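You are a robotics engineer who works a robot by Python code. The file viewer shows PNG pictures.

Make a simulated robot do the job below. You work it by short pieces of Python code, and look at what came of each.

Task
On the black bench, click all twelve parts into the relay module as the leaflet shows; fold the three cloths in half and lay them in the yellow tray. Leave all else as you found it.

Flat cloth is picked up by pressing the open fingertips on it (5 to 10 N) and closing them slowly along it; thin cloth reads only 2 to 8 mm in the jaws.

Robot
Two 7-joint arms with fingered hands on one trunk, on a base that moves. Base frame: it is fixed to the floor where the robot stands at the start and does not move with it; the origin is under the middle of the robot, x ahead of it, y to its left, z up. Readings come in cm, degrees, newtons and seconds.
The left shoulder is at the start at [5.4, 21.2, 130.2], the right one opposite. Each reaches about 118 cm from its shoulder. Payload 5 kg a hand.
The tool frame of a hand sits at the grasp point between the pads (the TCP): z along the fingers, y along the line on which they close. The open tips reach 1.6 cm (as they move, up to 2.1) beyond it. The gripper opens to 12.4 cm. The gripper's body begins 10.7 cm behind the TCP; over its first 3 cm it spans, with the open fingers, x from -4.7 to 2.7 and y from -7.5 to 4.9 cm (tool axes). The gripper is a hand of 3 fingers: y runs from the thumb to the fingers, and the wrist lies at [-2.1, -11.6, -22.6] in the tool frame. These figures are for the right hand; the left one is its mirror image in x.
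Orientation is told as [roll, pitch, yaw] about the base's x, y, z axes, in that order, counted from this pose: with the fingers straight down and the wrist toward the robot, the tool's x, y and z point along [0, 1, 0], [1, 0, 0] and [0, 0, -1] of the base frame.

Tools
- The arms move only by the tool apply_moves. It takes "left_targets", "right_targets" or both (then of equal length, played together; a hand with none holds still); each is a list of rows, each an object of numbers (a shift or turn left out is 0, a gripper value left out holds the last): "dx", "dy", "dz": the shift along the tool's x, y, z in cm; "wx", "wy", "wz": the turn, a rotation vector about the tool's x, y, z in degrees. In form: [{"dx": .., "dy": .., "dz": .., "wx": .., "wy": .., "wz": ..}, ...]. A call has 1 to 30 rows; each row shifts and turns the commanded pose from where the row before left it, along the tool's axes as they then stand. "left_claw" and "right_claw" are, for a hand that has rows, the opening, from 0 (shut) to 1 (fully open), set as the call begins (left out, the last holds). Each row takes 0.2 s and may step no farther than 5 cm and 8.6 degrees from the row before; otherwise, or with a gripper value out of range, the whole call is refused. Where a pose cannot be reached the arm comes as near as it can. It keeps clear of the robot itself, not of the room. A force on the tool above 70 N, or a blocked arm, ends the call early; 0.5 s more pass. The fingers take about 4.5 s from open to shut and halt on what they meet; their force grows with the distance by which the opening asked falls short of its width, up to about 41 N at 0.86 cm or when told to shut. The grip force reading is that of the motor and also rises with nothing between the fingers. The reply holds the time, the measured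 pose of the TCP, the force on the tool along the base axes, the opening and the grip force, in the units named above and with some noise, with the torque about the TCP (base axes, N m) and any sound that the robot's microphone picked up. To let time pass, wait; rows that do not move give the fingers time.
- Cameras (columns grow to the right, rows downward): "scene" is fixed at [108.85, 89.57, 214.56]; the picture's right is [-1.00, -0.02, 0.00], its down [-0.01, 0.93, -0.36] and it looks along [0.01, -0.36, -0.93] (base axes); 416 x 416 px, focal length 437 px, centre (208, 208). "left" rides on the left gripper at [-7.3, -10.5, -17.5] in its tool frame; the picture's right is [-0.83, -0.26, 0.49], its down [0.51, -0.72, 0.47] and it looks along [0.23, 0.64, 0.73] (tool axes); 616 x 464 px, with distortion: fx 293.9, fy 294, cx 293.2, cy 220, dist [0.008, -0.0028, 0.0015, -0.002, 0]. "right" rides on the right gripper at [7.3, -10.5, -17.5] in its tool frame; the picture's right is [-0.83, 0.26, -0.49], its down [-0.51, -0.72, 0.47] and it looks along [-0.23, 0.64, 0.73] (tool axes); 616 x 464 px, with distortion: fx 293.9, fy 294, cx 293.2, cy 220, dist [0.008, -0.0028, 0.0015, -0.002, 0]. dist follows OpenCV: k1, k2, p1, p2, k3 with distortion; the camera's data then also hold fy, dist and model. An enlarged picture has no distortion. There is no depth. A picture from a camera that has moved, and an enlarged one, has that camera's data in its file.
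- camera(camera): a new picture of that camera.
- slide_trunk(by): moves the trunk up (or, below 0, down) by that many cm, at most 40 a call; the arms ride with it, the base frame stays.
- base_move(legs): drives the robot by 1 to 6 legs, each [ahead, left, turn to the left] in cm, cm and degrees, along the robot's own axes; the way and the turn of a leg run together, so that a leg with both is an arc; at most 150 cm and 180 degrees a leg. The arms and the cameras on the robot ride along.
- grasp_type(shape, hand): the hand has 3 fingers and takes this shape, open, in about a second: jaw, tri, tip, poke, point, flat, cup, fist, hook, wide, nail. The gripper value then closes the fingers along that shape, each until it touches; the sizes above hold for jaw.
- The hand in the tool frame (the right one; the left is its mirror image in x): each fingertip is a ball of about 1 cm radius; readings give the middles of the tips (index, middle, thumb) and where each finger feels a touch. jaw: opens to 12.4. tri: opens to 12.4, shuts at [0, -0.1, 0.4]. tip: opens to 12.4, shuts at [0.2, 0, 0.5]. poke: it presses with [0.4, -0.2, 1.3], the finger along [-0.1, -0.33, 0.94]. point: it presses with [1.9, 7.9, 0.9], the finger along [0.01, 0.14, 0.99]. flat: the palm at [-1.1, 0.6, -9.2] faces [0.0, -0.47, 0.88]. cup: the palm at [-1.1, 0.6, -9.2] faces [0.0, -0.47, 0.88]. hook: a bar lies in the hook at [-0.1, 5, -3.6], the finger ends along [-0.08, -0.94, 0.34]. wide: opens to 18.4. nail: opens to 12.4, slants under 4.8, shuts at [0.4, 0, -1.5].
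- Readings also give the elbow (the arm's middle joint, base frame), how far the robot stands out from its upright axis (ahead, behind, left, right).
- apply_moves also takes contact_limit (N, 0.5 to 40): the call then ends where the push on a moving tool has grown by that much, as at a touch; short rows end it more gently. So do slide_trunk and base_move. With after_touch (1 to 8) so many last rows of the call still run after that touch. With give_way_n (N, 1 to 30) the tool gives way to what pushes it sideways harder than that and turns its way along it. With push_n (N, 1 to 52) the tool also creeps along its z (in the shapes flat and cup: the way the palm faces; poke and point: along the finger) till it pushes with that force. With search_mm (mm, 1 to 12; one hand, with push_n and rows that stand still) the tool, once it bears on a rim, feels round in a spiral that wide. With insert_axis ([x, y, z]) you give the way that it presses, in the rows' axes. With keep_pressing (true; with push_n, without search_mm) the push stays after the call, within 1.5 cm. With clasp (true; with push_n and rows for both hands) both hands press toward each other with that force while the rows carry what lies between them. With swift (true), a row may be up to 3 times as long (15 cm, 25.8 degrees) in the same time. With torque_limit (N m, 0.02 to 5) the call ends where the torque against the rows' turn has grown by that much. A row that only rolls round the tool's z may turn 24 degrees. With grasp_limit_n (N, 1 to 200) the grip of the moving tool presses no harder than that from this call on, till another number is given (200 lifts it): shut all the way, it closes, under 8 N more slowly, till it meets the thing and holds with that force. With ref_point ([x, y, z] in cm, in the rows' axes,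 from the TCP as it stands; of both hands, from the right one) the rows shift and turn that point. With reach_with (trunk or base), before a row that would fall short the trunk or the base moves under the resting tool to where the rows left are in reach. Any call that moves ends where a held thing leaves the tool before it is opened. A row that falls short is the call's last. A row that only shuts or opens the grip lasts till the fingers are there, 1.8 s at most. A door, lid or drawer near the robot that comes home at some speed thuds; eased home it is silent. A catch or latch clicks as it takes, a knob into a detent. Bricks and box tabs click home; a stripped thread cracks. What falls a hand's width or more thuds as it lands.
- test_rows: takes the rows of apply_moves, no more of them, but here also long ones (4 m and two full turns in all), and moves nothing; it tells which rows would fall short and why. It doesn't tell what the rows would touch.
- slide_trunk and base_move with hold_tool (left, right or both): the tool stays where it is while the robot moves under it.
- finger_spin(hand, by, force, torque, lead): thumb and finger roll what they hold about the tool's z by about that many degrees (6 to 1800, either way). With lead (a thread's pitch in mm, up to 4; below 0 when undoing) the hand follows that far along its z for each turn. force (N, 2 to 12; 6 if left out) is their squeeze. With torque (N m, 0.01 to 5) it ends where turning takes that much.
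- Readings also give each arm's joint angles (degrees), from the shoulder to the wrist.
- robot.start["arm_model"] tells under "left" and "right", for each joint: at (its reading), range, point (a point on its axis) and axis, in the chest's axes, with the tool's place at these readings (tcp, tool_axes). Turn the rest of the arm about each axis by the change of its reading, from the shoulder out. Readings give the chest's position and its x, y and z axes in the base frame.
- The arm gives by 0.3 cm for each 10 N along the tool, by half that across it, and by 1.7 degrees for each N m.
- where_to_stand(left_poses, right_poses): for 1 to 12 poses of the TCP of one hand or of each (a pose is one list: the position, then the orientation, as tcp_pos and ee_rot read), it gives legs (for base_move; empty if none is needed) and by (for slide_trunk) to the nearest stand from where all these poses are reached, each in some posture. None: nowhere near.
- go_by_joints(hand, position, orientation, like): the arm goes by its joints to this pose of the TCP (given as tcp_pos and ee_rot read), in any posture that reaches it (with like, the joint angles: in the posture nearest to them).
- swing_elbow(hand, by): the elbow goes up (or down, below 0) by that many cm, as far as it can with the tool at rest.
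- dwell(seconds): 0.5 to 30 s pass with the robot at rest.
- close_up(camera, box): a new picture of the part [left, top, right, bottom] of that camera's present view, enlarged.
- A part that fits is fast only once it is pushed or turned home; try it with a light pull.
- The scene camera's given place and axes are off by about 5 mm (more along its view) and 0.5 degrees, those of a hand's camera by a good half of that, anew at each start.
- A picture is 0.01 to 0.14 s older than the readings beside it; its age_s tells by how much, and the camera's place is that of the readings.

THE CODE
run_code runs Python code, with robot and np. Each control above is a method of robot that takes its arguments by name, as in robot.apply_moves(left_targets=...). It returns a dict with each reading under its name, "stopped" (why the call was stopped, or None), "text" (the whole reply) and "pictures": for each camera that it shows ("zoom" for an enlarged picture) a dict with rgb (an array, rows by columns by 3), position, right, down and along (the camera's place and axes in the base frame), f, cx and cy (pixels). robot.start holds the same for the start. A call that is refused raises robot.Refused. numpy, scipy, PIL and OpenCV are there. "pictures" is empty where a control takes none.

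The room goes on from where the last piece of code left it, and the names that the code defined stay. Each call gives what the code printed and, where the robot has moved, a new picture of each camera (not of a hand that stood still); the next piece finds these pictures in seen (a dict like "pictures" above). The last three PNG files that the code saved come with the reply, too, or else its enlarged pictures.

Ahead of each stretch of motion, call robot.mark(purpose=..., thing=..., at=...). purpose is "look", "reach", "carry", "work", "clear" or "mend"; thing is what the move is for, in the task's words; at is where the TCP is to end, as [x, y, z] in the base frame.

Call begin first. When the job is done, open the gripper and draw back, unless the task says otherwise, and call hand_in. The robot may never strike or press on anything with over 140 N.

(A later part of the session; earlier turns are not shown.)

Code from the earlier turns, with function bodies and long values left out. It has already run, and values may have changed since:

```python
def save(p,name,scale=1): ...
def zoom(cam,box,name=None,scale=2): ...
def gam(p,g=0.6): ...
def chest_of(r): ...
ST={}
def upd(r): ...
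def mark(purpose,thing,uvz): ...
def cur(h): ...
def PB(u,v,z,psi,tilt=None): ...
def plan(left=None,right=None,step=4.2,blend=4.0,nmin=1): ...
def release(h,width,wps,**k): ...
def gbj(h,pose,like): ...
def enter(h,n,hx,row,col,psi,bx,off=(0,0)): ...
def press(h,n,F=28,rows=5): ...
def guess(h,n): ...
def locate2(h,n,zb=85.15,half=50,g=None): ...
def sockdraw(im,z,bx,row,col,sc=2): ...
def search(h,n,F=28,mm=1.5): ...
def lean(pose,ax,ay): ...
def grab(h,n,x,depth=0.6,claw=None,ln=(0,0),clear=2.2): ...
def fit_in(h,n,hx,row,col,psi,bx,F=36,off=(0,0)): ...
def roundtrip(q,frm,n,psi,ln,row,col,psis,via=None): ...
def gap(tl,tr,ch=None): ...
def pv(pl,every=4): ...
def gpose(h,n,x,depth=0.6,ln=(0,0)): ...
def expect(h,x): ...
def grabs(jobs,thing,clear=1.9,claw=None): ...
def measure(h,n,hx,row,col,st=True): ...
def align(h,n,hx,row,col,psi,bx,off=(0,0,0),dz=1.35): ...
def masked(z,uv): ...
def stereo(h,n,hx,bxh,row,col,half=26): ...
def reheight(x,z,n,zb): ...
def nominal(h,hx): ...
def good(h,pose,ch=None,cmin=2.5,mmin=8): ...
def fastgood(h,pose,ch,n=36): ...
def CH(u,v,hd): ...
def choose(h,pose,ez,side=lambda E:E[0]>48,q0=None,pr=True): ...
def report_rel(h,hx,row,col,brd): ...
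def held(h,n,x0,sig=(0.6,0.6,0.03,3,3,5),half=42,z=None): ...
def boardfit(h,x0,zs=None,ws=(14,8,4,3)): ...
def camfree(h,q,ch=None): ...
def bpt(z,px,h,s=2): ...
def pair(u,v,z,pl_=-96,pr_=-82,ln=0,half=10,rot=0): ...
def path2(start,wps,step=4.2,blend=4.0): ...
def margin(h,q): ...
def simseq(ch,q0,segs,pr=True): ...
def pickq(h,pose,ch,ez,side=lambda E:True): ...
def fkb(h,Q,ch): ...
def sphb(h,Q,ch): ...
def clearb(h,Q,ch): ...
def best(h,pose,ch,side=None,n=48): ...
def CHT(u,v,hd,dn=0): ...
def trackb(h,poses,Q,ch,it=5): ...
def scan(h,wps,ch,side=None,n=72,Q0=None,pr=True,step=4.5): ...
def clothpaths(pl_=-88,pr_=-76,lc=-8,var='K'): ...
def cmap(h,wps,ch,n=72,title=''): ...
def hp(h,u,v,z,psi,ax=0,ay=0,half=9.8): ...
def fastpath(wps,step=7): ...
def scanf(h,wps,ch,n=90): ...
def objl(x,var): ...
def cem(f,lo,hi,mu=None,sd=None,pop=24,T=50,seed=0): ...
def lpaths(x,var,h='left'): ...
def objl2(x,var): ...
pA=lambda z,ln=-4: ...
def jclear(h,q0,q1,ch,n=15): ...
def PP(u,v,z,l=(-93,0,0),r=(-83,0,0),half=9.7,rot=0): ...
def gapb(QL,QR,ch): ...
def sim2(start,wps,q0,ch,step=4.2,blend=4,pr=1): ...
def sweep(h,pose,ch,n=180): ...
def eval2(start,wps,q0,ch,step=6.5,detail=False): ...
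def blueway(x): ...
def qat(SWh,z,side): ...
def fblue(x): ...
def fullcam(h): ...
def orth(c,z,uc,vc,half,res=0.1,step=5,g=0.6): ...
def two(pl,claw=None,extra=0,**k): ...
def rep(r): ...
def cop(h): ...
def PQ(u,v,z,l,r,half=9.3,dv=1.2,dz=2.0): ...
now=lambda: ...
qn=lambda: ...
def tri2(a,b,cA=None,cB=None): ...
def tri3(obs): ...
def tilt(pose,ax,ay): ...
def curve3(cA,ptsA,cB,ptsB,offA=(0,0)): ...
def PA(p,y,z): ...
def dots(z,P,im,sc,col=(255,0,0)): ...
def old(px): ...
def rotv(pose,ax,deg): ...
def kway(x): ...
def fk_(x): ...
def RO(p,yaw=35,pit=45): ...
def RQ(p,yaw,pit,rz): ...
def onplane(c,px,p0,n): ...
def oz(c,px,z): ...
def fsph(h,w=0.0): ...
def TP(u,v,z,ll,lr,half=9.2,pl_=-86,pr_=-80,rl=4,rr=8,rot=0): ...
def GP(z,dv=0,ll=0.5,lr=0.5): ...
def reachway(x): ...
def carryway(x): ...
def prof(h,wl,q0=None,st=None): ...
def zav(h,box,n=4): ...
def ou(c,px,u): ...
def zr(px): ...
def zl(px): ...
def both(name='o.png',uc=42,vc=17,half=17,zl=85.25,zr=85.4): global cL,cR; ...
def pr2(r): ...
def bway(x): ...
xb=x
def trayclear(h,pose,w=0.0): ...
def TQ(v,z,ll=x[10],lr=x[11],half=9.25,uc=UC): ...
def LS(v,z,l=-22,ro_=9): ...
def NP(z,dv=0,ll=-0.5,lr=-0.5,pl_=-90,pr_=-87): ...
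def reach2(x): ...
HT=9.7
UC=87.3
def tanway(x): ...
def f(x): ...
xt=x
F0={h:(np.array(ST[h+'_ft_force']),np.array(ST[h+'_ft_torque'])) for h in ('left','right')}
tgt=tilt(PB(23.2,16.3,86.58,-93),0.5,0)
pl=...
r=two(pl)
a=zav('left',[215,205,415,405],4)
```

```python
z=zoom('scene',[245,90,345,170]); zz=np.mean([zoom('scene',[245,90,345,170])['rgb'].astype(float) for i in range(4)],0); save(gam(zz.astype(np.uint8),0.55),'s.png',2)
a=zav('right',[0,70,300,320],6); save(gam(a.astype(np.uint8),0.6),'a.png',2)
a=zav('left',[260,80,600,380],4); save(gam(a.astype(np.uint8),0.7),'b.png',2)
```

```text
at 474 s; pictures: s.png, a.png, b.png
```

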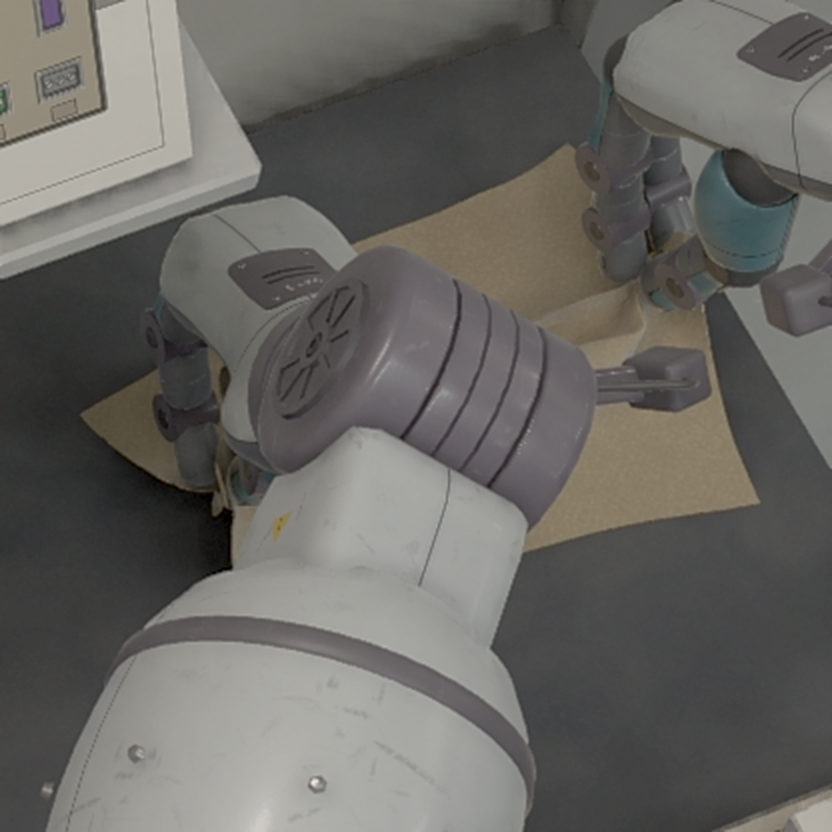

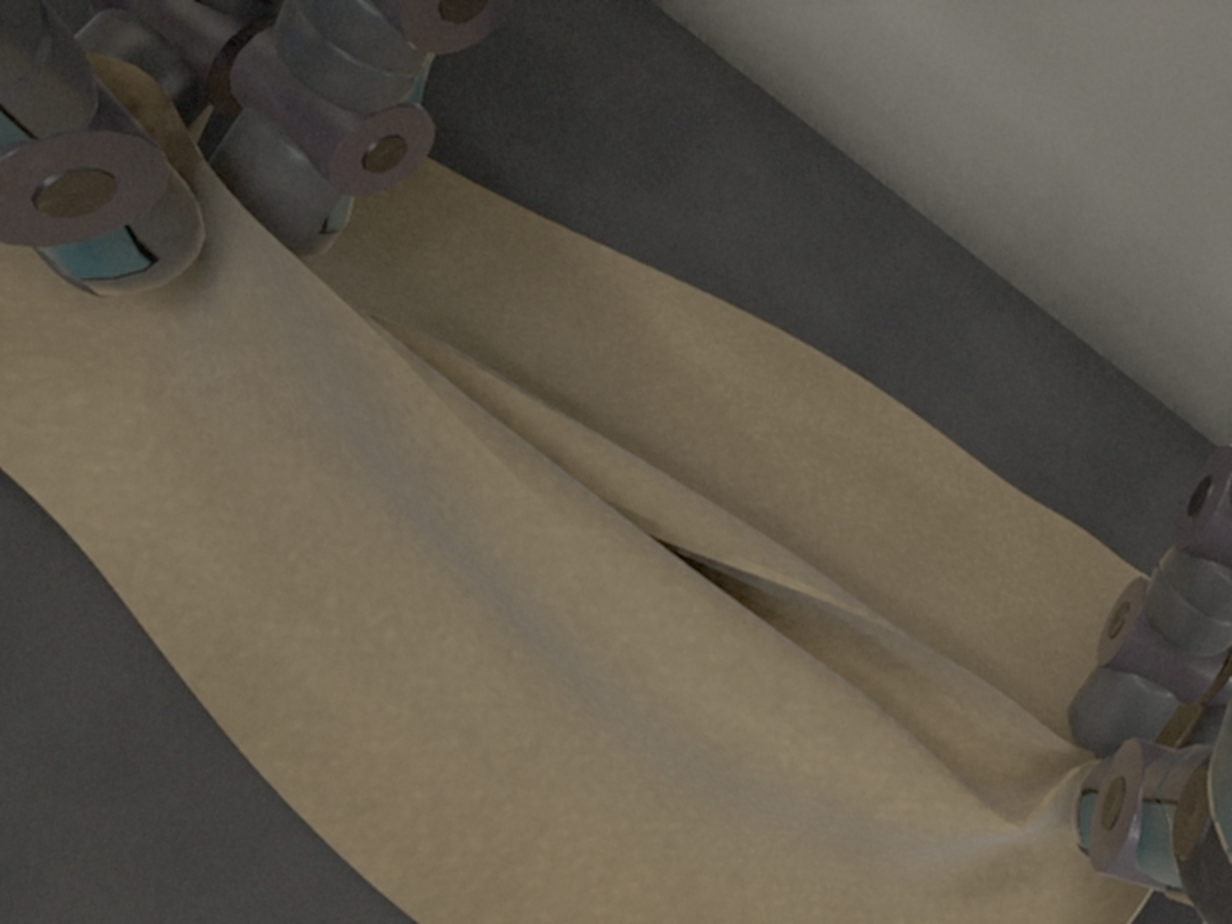

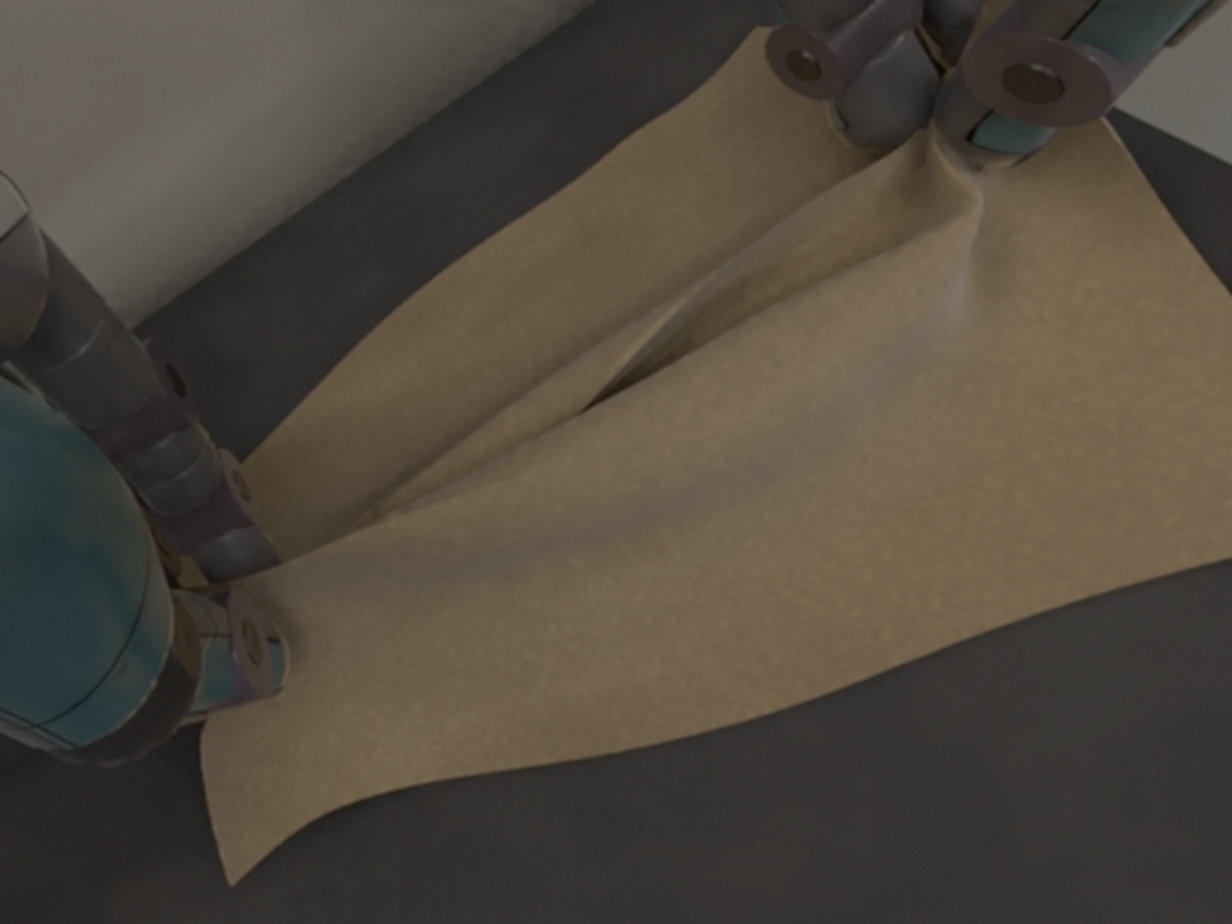

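```python
Z=[zoom('scene',[250,118,290,158]) for i in range(8)]; zz=np.mean([q['rgb'].astype(float) for q in Z],0); save(gam(zz.astype(np.uint8),0.5),'s.png',2)
zs=Z[0]
print(zs['f'],zs['cx'],zs['cy'])
```

```text
4546.7 -436.8 936.0
at 474 s; pictures: s.png
```

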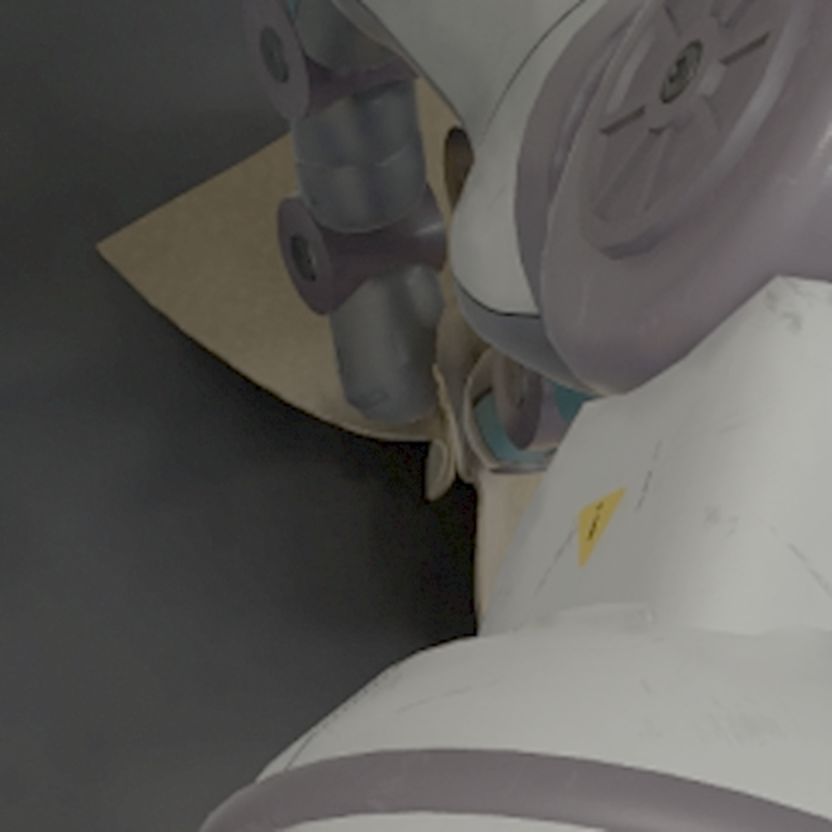

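```python
import types
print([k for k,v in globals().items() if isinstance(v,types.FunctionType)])
print(xt.round(1) if 'xt' in globals() else None, xb.round(1), HT, UC)
```

```text
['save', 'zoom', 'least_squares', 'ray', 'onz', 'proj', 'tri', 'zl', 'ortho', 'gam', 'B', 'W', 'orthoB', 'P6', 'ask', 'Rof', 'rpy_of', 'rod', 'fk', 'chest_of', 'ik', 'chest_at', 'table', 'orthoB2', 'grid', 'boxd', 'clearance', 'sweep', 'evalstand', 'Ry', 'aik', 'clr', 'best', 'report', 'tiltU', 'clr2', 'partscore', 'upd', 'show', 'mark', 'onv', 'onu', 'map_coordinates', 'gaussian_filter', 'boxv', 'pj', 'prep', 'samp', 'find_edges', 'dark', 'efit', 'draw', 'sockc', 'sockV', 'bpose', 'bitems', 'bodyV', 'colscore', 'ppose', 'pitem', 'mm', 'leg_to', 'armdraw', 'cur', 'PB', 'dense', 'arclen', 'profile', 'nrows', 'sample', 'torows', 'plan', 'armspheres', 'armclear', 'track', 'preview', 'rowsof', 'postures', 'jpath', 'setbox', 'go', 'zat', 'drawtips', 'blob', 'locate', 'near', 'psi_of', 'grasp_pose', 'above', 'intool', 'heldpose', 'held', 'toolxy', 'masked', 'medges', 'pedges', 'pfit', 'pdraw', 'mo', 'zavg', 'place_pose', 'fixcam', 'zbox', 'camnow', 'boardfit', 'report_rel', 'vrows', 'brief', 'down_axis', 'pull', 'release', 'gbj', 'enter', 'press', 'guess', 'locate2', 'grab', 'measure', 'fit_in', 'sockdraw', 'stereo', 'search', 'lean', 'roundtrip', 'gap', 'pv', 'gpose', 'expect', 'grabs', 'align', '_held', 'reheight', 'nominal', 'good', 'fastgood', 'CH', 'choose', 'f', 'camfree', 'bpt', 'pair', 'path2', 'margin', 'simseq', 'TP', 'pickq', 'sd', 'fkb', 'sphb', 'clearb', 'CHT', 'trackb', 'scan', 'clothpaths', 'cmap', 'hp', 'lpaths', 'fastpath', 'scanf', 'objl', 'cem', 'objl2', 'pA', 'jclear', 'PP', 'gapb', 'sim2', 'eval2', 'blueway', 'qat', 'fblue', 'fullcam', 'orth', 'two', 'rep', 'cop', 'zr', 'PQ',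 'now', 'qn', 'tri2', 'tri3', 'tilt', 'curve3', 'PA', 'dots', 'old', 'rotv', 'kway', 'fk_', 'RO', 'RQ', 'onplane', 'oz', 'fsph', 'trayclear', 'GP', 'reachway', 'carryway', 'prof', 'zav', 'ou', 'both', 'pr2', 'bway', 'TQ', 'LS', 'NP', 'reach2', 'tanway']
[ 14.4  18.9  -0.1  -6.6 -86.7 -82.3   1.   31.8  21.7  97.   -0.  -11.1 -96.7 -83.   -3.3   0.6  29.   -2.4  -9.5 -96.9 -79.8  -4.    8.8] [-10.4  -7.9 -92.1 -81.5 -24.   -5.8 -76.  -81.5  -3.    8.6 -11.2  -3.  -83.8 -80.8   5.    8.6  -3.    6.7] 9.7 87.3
at 474 s; pictures: none, as the robot has not moved
```

```python
ch=chest_of(ST)
print('corner',oz(zs,(49,123.5),85.3))
L=[tilt(PB(23.15,16.7,87.4,-92),0.5,0),tilt(PB(22.95,19.9,87.25,-89),0.5,0)]
Rr=[PB(3.7,15.0,88.4,-83.3),PB(3.6,16.1,88.2,-83)]
sim2(now(),[{'left':a,'right':b} for a,b in zip(L,Rr)],qn(),ch,step=1.0,blend=1)
mark('mend','tan cloth',[22.95,19.9,87.25])
pl=plan(left=L,right=Rr,step=1.0,blend=1); r=two(pl)
both(uc=14.5,vc=18,half=17)
Z=[zoom('scene',[240,110,300,170]) for i in range(4)]; zz=np.mean([q['rgb'].astype(float) for q in Z],0); save(gam(zz.astype(np.uint8),0.5),'s.png',2)
a=zav('right',[0,20,260,260],4); save(gam(a.astype(np.uint8),0.6),'a.png',1)
```

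```text
corner [27.3  9.5 85.3]
  left  clear 3.6 ('wrist', 'shelf') @0/8 marg 23 j2 @1 q4 83..89 end [ 59   3 -82  89  25 -69  49] [ 53  65 109]
  right clear 10.7 ('palm', 'bench') @7/8 marg 22 j4 @7 q4 122..122 end [ 53  86 -83 122  22 -57  96] [-37  37 134]
  gap (np.float64(2.2), 'cam', 'cam', 6)
t 475.6 stopped None []
  left  [22.91 19.98 87.23] F [-0.4, 0.1, -0.7] T [-0.09, -0.07, 0.04] w 0.0 g 13.8 el [ 53.  65. 109.] [ 59   3 -82  89  25 -69  49] (7.6, 'wrist', 'shelf')
        tips [[-0.95, 1.16, 0.46], [1.59, 0.46, 0.53], [-0.1, -0.85, 0.4]] touch None
  right [ 3.6  16.15 88.11] F [0.1, 0.2, 0.2] T [-0.01, -0.01, -0.01] w 0.18 g 13.6 el [-37.  37. 133.] [ 52  86 -83 122  22 -58  97] (10.7, 'palm', 'bench')
        tips [[0.89, 0.94, 0.49], [-1.47, 0.7, 0.34], [0.18, -0.95, 0.16]] touch None
at 476 s; pictures: scene, right, left, o.png, s.png, a.png
```

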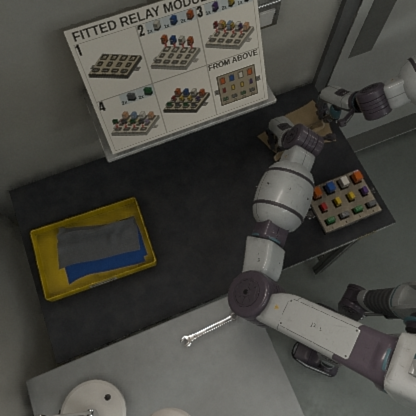

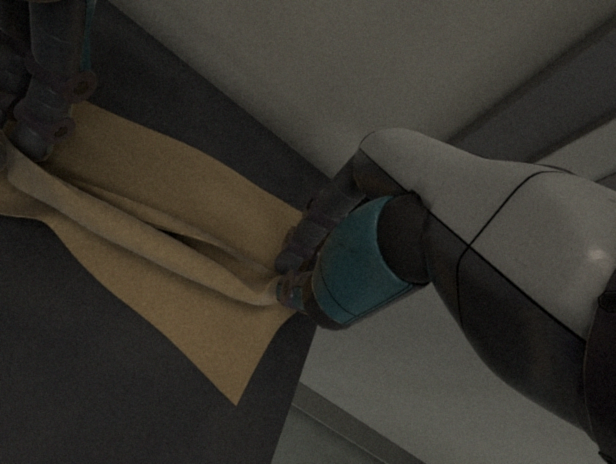

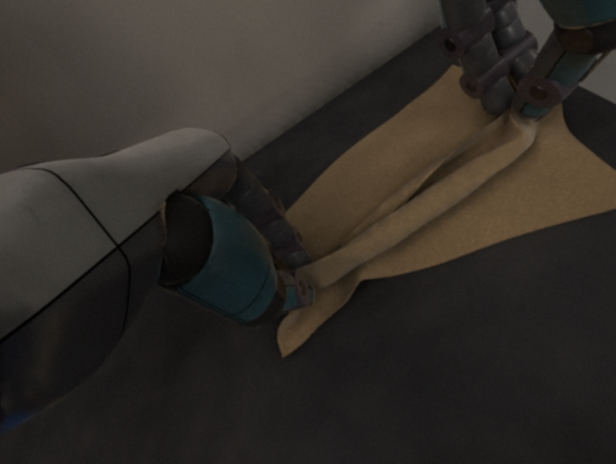

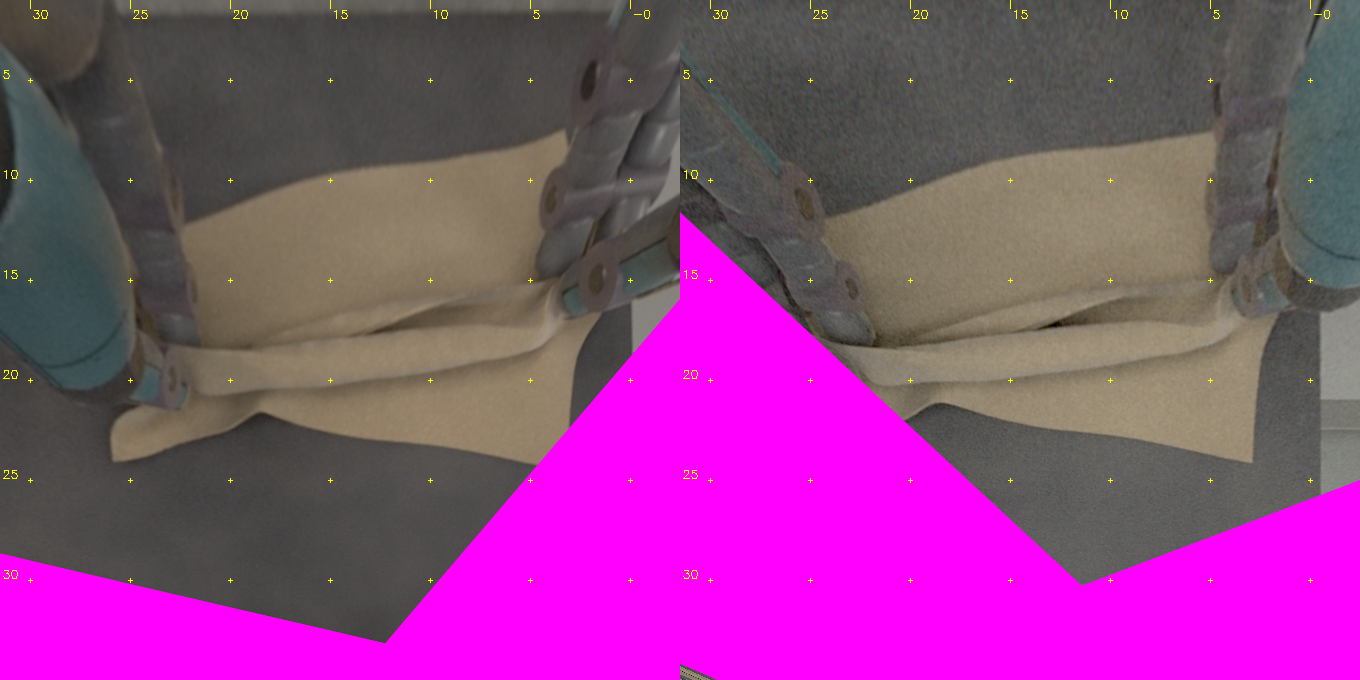

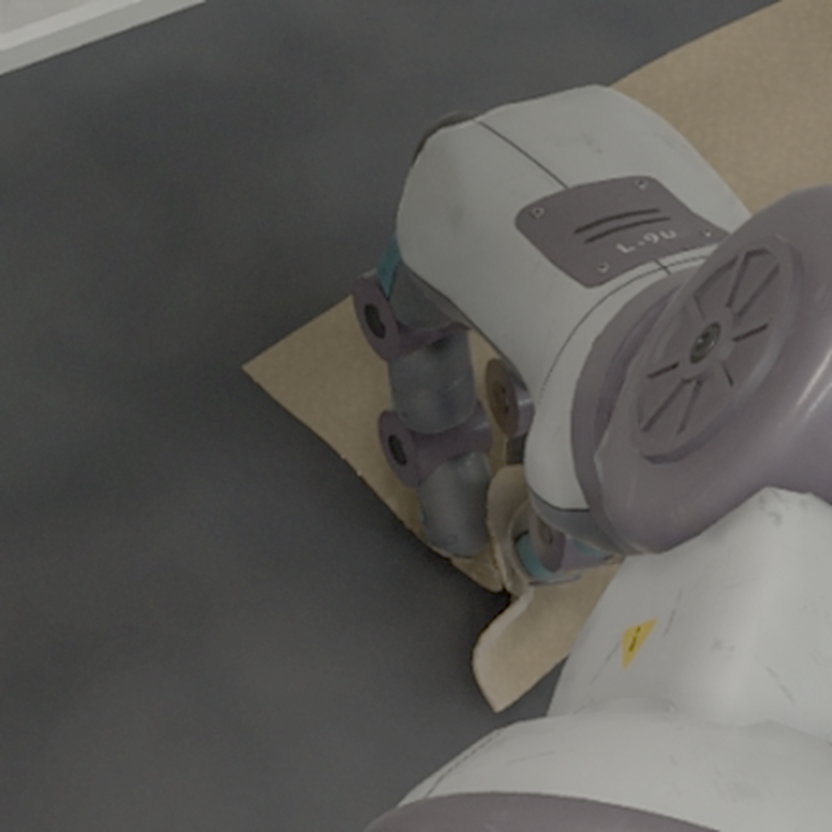

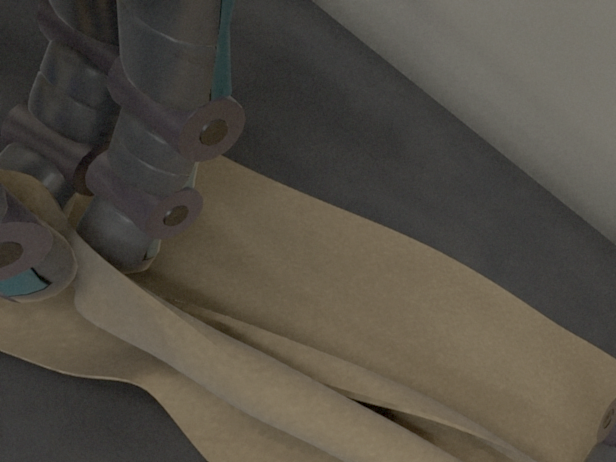

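```python
F0['left']=(np.array(ST['left_ft_force']),np.array(ST['left_ft_torque']))
mark('mend','tan cloth',[23.0,18.0,86.4])
r=robot.apply_moves(left_targets=[{'dz':0.35},{'dz':0.3},{'dz':0.15}],contact_limit=3); rep(r)
r=robot.apply_moves(left_targets=[{}]+[{'dy':0.1}]*20,left_claw=11.2/12.4,push_n=3,grasp_limit_n=30); rep(r); print(cop('left'))
both(uc=14.5,vc=18,half=17)
Z=[zoom('scene',[240,105,310,175]) for i in range(4)]; zz=np.mean([q['rgb'].astype(float) for q in Z],0); save(gam(zz.astype(np.uint8),0.5),'s.png',2)
```

```text
t 477.0 stopped stopped in row 3 (left hand): the force on the tool changed by as much as was asked; the commanded pose now lies on the row's line, as far along as the tool got []
  left  [22.88 19.99 86.65] F [-0.4, 0.2, 0.8] T [-0.1, -0.06, 0.04] w 0.0 g 13.8 el [ 53.  65. 109.] [ 59   2 -82  88  25 -68  49] (8.0, 'wrist', 'shelf')
        tips [[-0.95, 1.16, 0.46], [1.59, 0.46, 0.53], [-0.1, -0.85, 0.4]] touch None
  right [ 3.62 16.16 88.12] F [0.1, 0.2, 0.0] T [-0.03, -0.03, -0.01] w 0.18 g 14.1 el [-37.  37. 133.] [ 52  86 -83 122  22 -58  96] (10.7, 'palm', 'bench')
        tips [[0.89, 0.94, 0.49], [-1.47, 0.7, 0.34], [0.18, -0.95, 0.16]] touch None
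t 482.4 stopped None []
  left  [23.01 17.97 86.33] F [-1.1, 1.5, 1.2] T [-0.19, -0.18, 0.07] w 11.18 g 0.1 el [ 52.  64. 109.] [ 59   1 -81  84  25 -67  48] (7.0, 'wrist', 'shelf')
        tips [[-0.91, 6.49, 0.52], [1.57, 6.65, 0.48], [0.02, -6.77, 0.4]] touch None
  right [ 3.63 16.18 88.16] F [0.0, 0.0, -0.1] T [-0.02, -0.03, 0.01] w 0.18 g 14.2 el [-37.  37. 133.] [ 52  86 -83 122  22 -58  96] (10.7, 'palm', 'bench')
        tips [[0.89, 0.94, 0.49], [-1.47, 0.7, 0.34], [0.18, -0.95, 0.16]] touch None
[3.13 8.46 1.89]
at 482 s; pictures: scene, left, o.png, s.png
```

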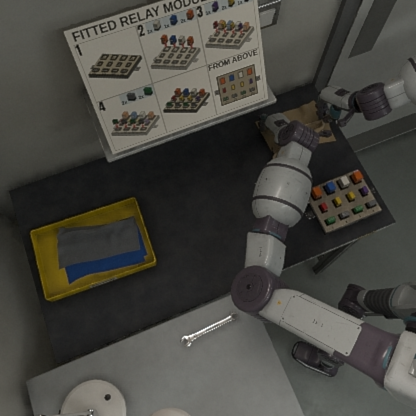

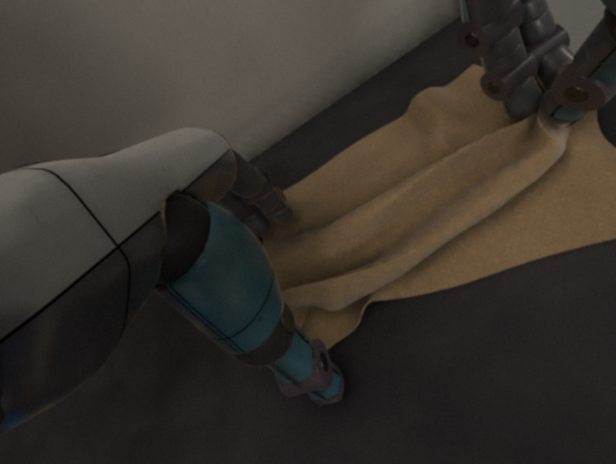

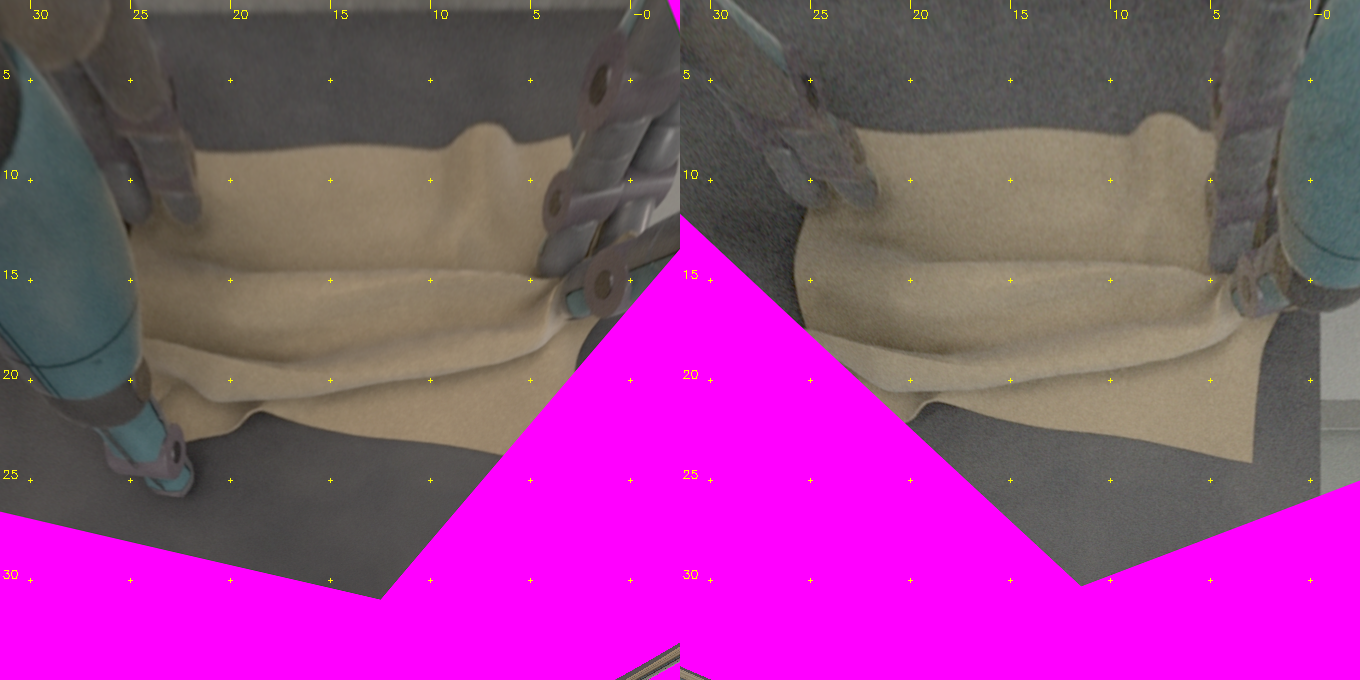

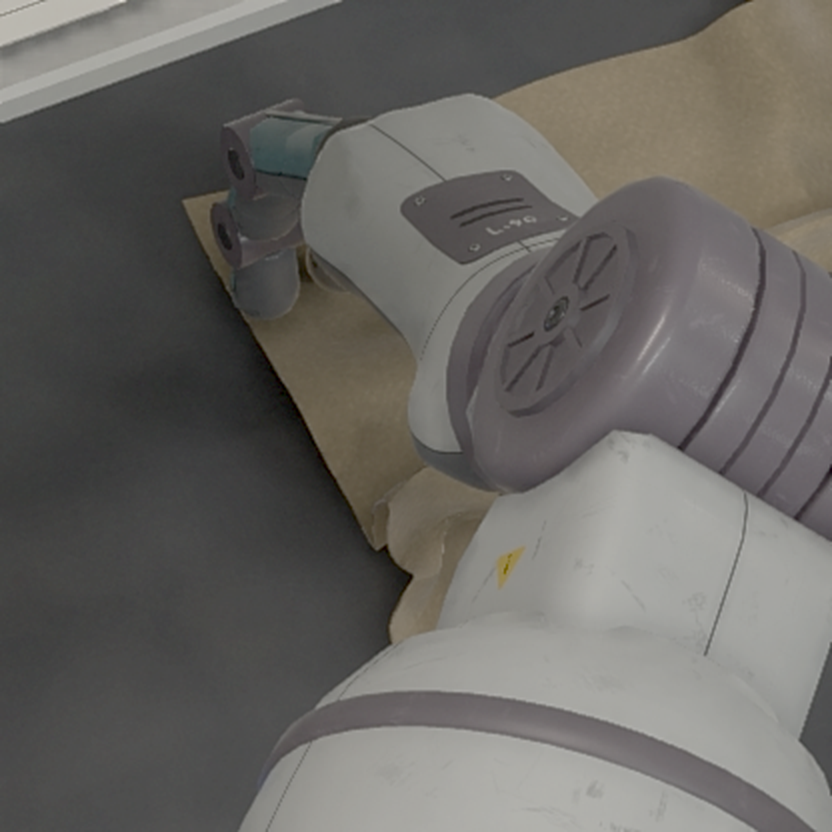

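```python
Z=[zoom('scene',[260,135,290,165]) for i in range(10)]; zz=np.mean([q['rgb'].astype(float) for q in Z],0); save(gam(zz.astype(np.uint8),0.5),'s.png',2); zs=Z[0]
zs2=zoom('scene',[240,105,310,175])
print('corner',oz(zs2,(183/2,200/2),85.3),'foot',oz(zs2,(377/2,548/2),85.3))
a=zav('left',[250,230,410,380],5); save(gam(a.astype(np.uint8),0.55),'b.png',2)
a=zav('right',[0,60,200,240],6); save(gam(a.astype(np.uint8),0.6),'a.png',2)
```

```text
corner [25.8  6.8 85.3] foot [25.4 19.1 85.3]
at 482 s; pictures: s.png, b.png, a.png
```

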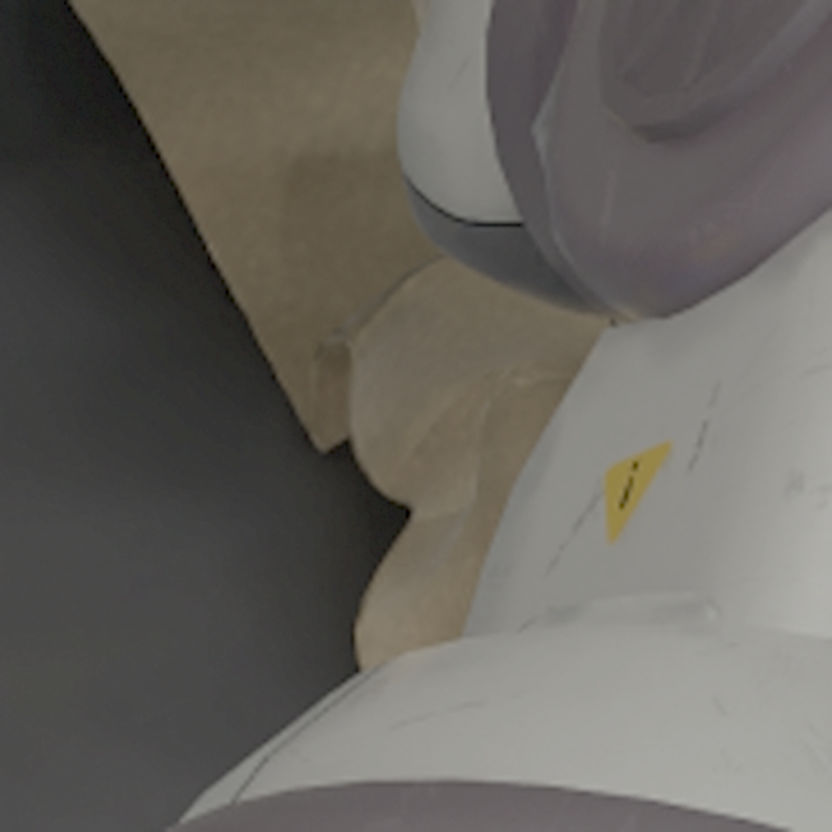

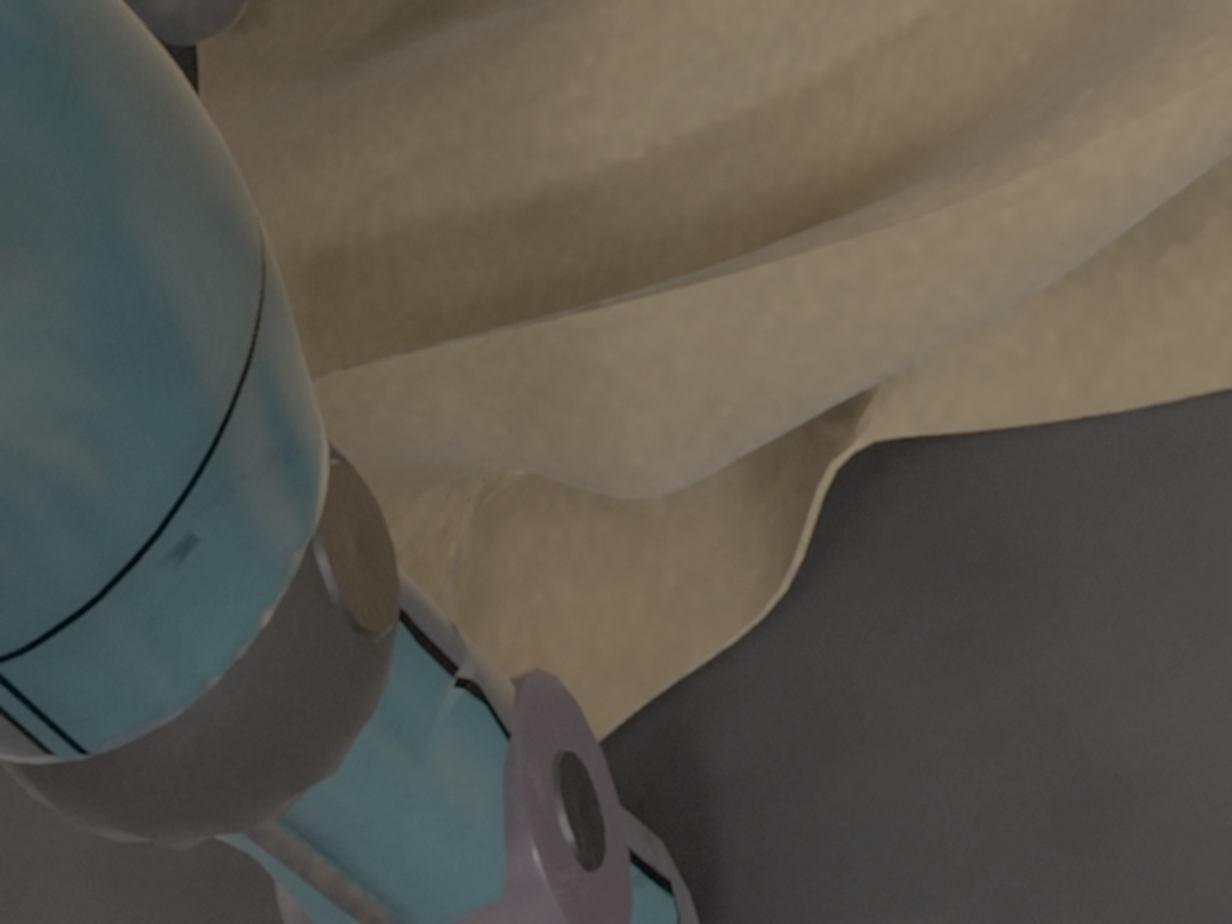

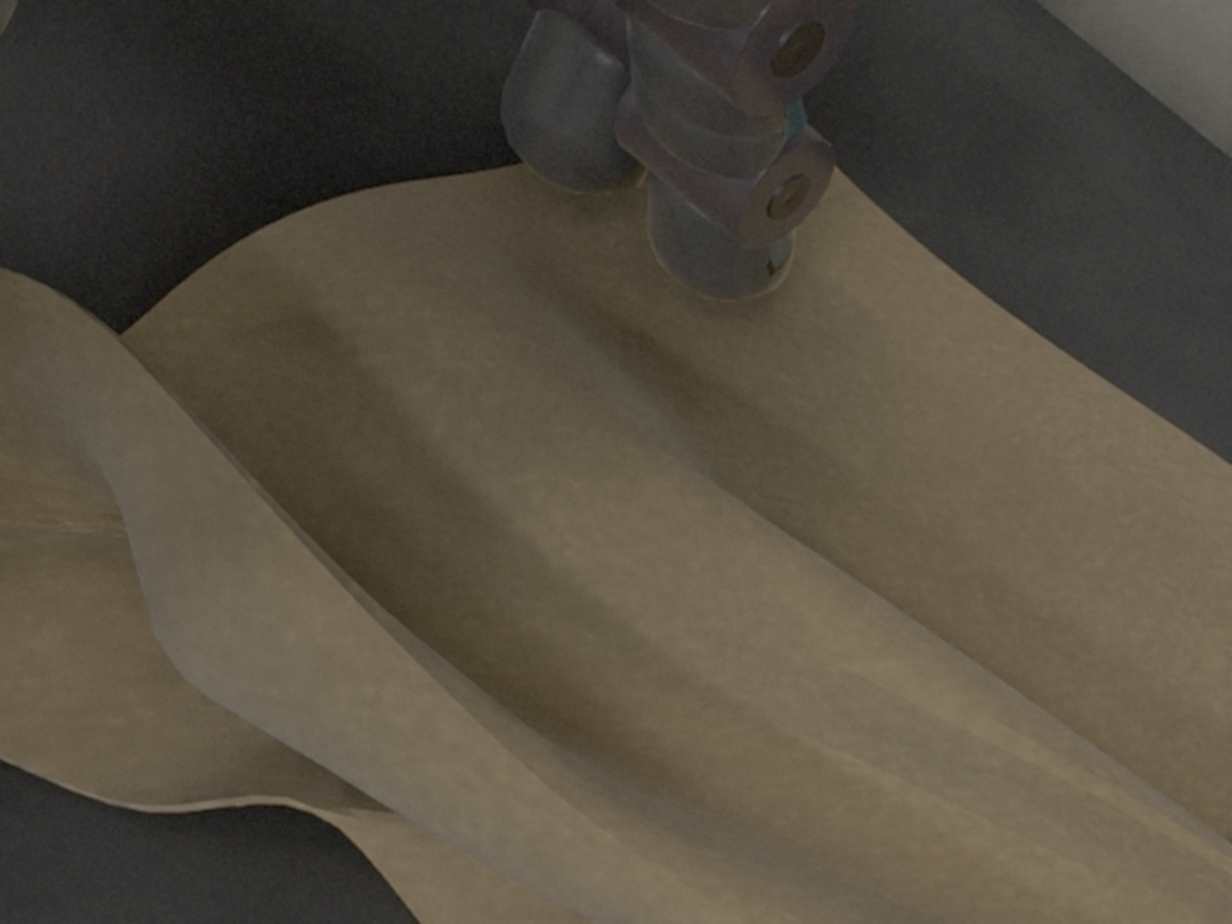

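```python
def zero(h):
    r=robot.apply_moves(**{h+'_targets':[{}]*2}); upd(r); F0[h]=(np.array(ST[h+'_ft_force']),np.array(ST[h+'_ft_torque']))
A=tilt(PB(23.1,19.6,88.2,-89),-2,0)
Bp=tilt(PB(22.3,22.0,86.4,-83),-1,0); RB=PB(3.6,16.2,88.15,-79)
sim2(now(),[{'left':A,'right':cur('right')},{'left':Bp,'right':RB}],qn(),ch,step=1.0,blend=1)
mark('mend','tan cloth',[23.1,19.6,86.4])
pl=plan(left=[tilt(PB(23.0,18.1,88.0,-89),-0.5,0),A],step=1.0,blend=1)
n=len(pl['left']); r=two(pl,claw=3.6,extra=max(0,13-n))
F0['left']=(np.array(ST['left_ft_force']),np.array(ST['left_ft_torque']))
both(uc=14.5,vc=18,half=17)
a=zav('left',[235,210,415,380],3); save(gam(a.astype(np.uint8),0.55),'b.png',1)
```

```text
left  clear 7.1 ('wrist', 'shelf') @0/8 marg 24 j2 @0 q4 85..92 end [ 56   3 -82  92  18 -73  56] [ 53  67 107]
  right clear 10.6 ('palm', 'bench') @7/8 marg 22 j4 @0 q4 122..122 end [ 52  87 -83 122  22 -54  93] [-37  37 134]
  gap (np.float64(1.8), 'cam', 'cam', 0)
t 485.0 stopped None []
  left  [23.09 19.52 88.11] F [-0.5, 0.1, -0.8] T [-0.07, -0.1, 0.05] w 3.31 g 0.0 el [ 54.  66. 108.] [ 59   3 -81  90  24 -68  49] (7.6, 'wrist', 'shelf')
        tips [[-0.83, 2.75, 0.53], [1.61, 2.87, 0.54], [0.02, -2.9, 0.41]] touch None
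  right [ 3.62 16.15 88.13] F [-0.1, 0.1, -0.2] T [-0.04, -0.04, 0.0] w 0.18 g 14.3 el [-37.  37. 133.] [ 52  86 -83 122  22 -58  96] (10.7, 'palm', 'bench')
        tips [[0.89, 0.94, 0.49], [-1.47, 0.7, 0.34], [0.18, -0.95, 0.16]] touch None
at 485 s; pictures: scene, left, o.png, b.png
```

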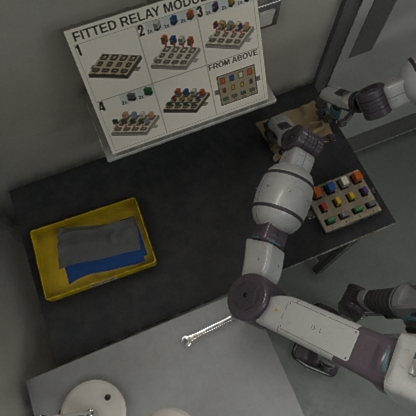

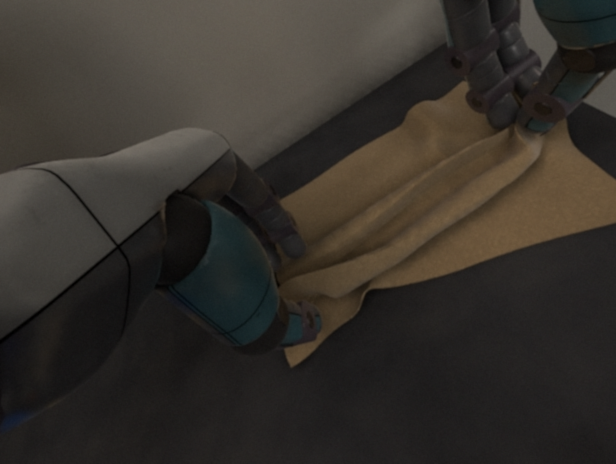

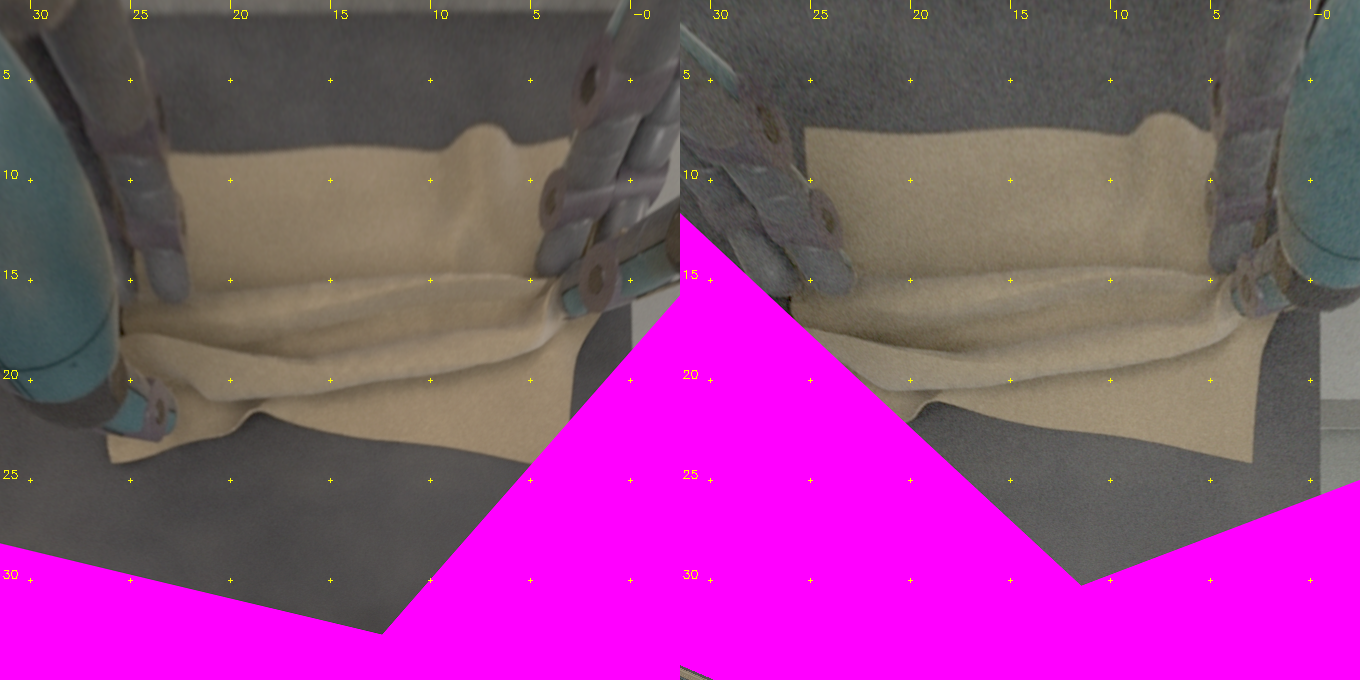

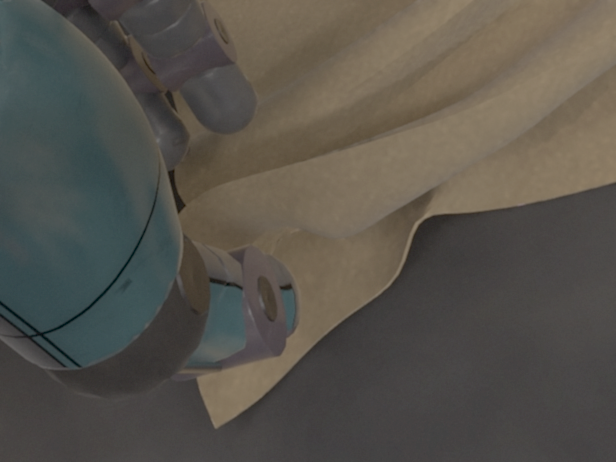

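```python
pl=plan(left=[tilt(PB(23.1,19.55,86.3,-89),-2,0)],step=0.6,blend=0.5)
r=two(pl,extra=2); pr2(r); print(cop('left'))
a=zav('left',[235,210,415,380],3); save(gam(a.astype(np.uint8),0.55),'b.png',1)
```

```text
t 487.1 stopped None []
  left  [23.05 19.57 86.49] F [0.0, -0.2, 3.3] T [-0.09, -0.04, 0.05] w 3.84 g 5.1 el [ 53.  66. 108.] [ 58   3 -81  89  22 -67  49] (8.9, 'wrist', 'shelf')
        tips [[-0.81, 2.63, 0.39], [1.61, 2.87, 0.54], [0.01, -2.89, 0.31]] touch None
  right [ 3.62 16.18 88.11] F [0.0, 0.1, -0.2] T [-0.04, -0.04, 0.0] w 0.18 g 14.3 el [-37.  37. 133.] [ 52  86 -83 122  22 -58  96] (10.7, 'palm', 'bench')
        tips [[0.89, 0.94, 0.49], [-1.47, 0.7, 0.34], [0.18, -0.95, 0.16]] touch None
    left_mean force: [0.08, -0.38, 4.33]
    right_mean force: [0.06, 0.14, -0.13]
[-1.66 -0.38  4.08]
at 487 s; pictures: scene, left, b.png
```

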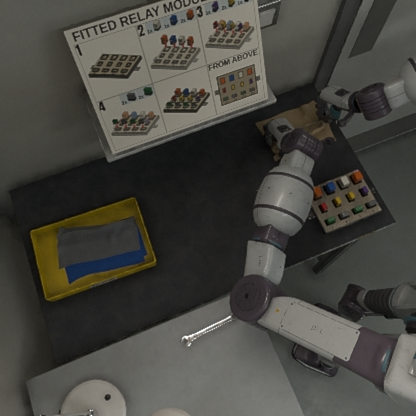

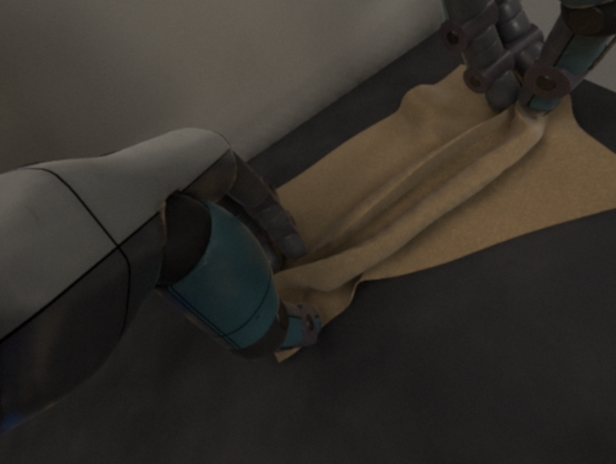

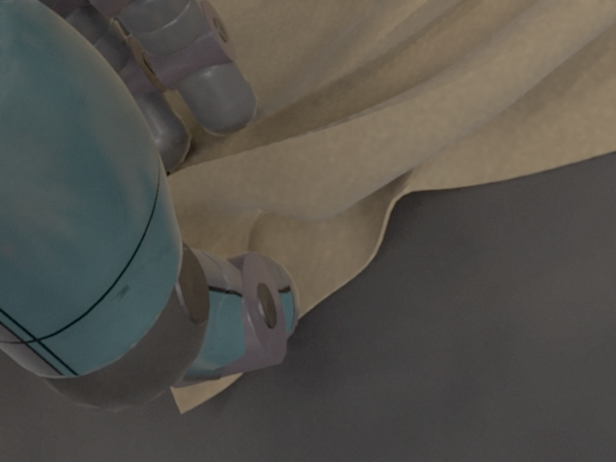

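```python
mark('mend','tan cloth',[22.8,20.9,86.4])
pl=plan(left=[tilt(PB(22.8,20.9,86.33,-87),-1.3,0)],step=0.2,blend=0.5,nmin=8); print(len(pl['left']))
r=two(pl,claw=8.2,extra=1,push_n=3.5); pr2(r); print(cop('left'))
both(uc=14.5,vc=18,half=17)
a=zav('left',[235,200,435,420],3); save(gam(a.astype(np.uint8),0.55),'b.png',1)
```

```text
9
t 489.7 stopped None []
  left  [22.8  20.99 86.46] F [-1.0, 2.2, 3.6] T [0.12, 0.04, 0.01] w 5.62 g 1.6 el [ 53.  67. 107.] [ 57   3 -81  91  20 -70  51] (9.0, 'palm', 'bench')
        tips [[-0.83, 3.51, 0.6], [1.56, 3.6, 0.54], [-0.01, -4.2, 0.39]] touch [None, None, [-0.38, -4.72, 1.64]]
  right [ 3.62 16.18 88.16] F [0.3, 0.0, -0.2] T [-0.01, 0.01, -0.01] w 0.18 g 13.9 el [-37.  37. 133.] [ 52  86 -83 122  22 -58  96] (10.7, 'palm', 'bench')
        tips [[0.89, 0.94, 0.49], [-1.47, 0.7, 0.34], [0.18, -0.95, 0.16]] touch None
[-1.14 -4.54  4.44]
at 490 s; pictures: scene, left, o.png, b.png
```

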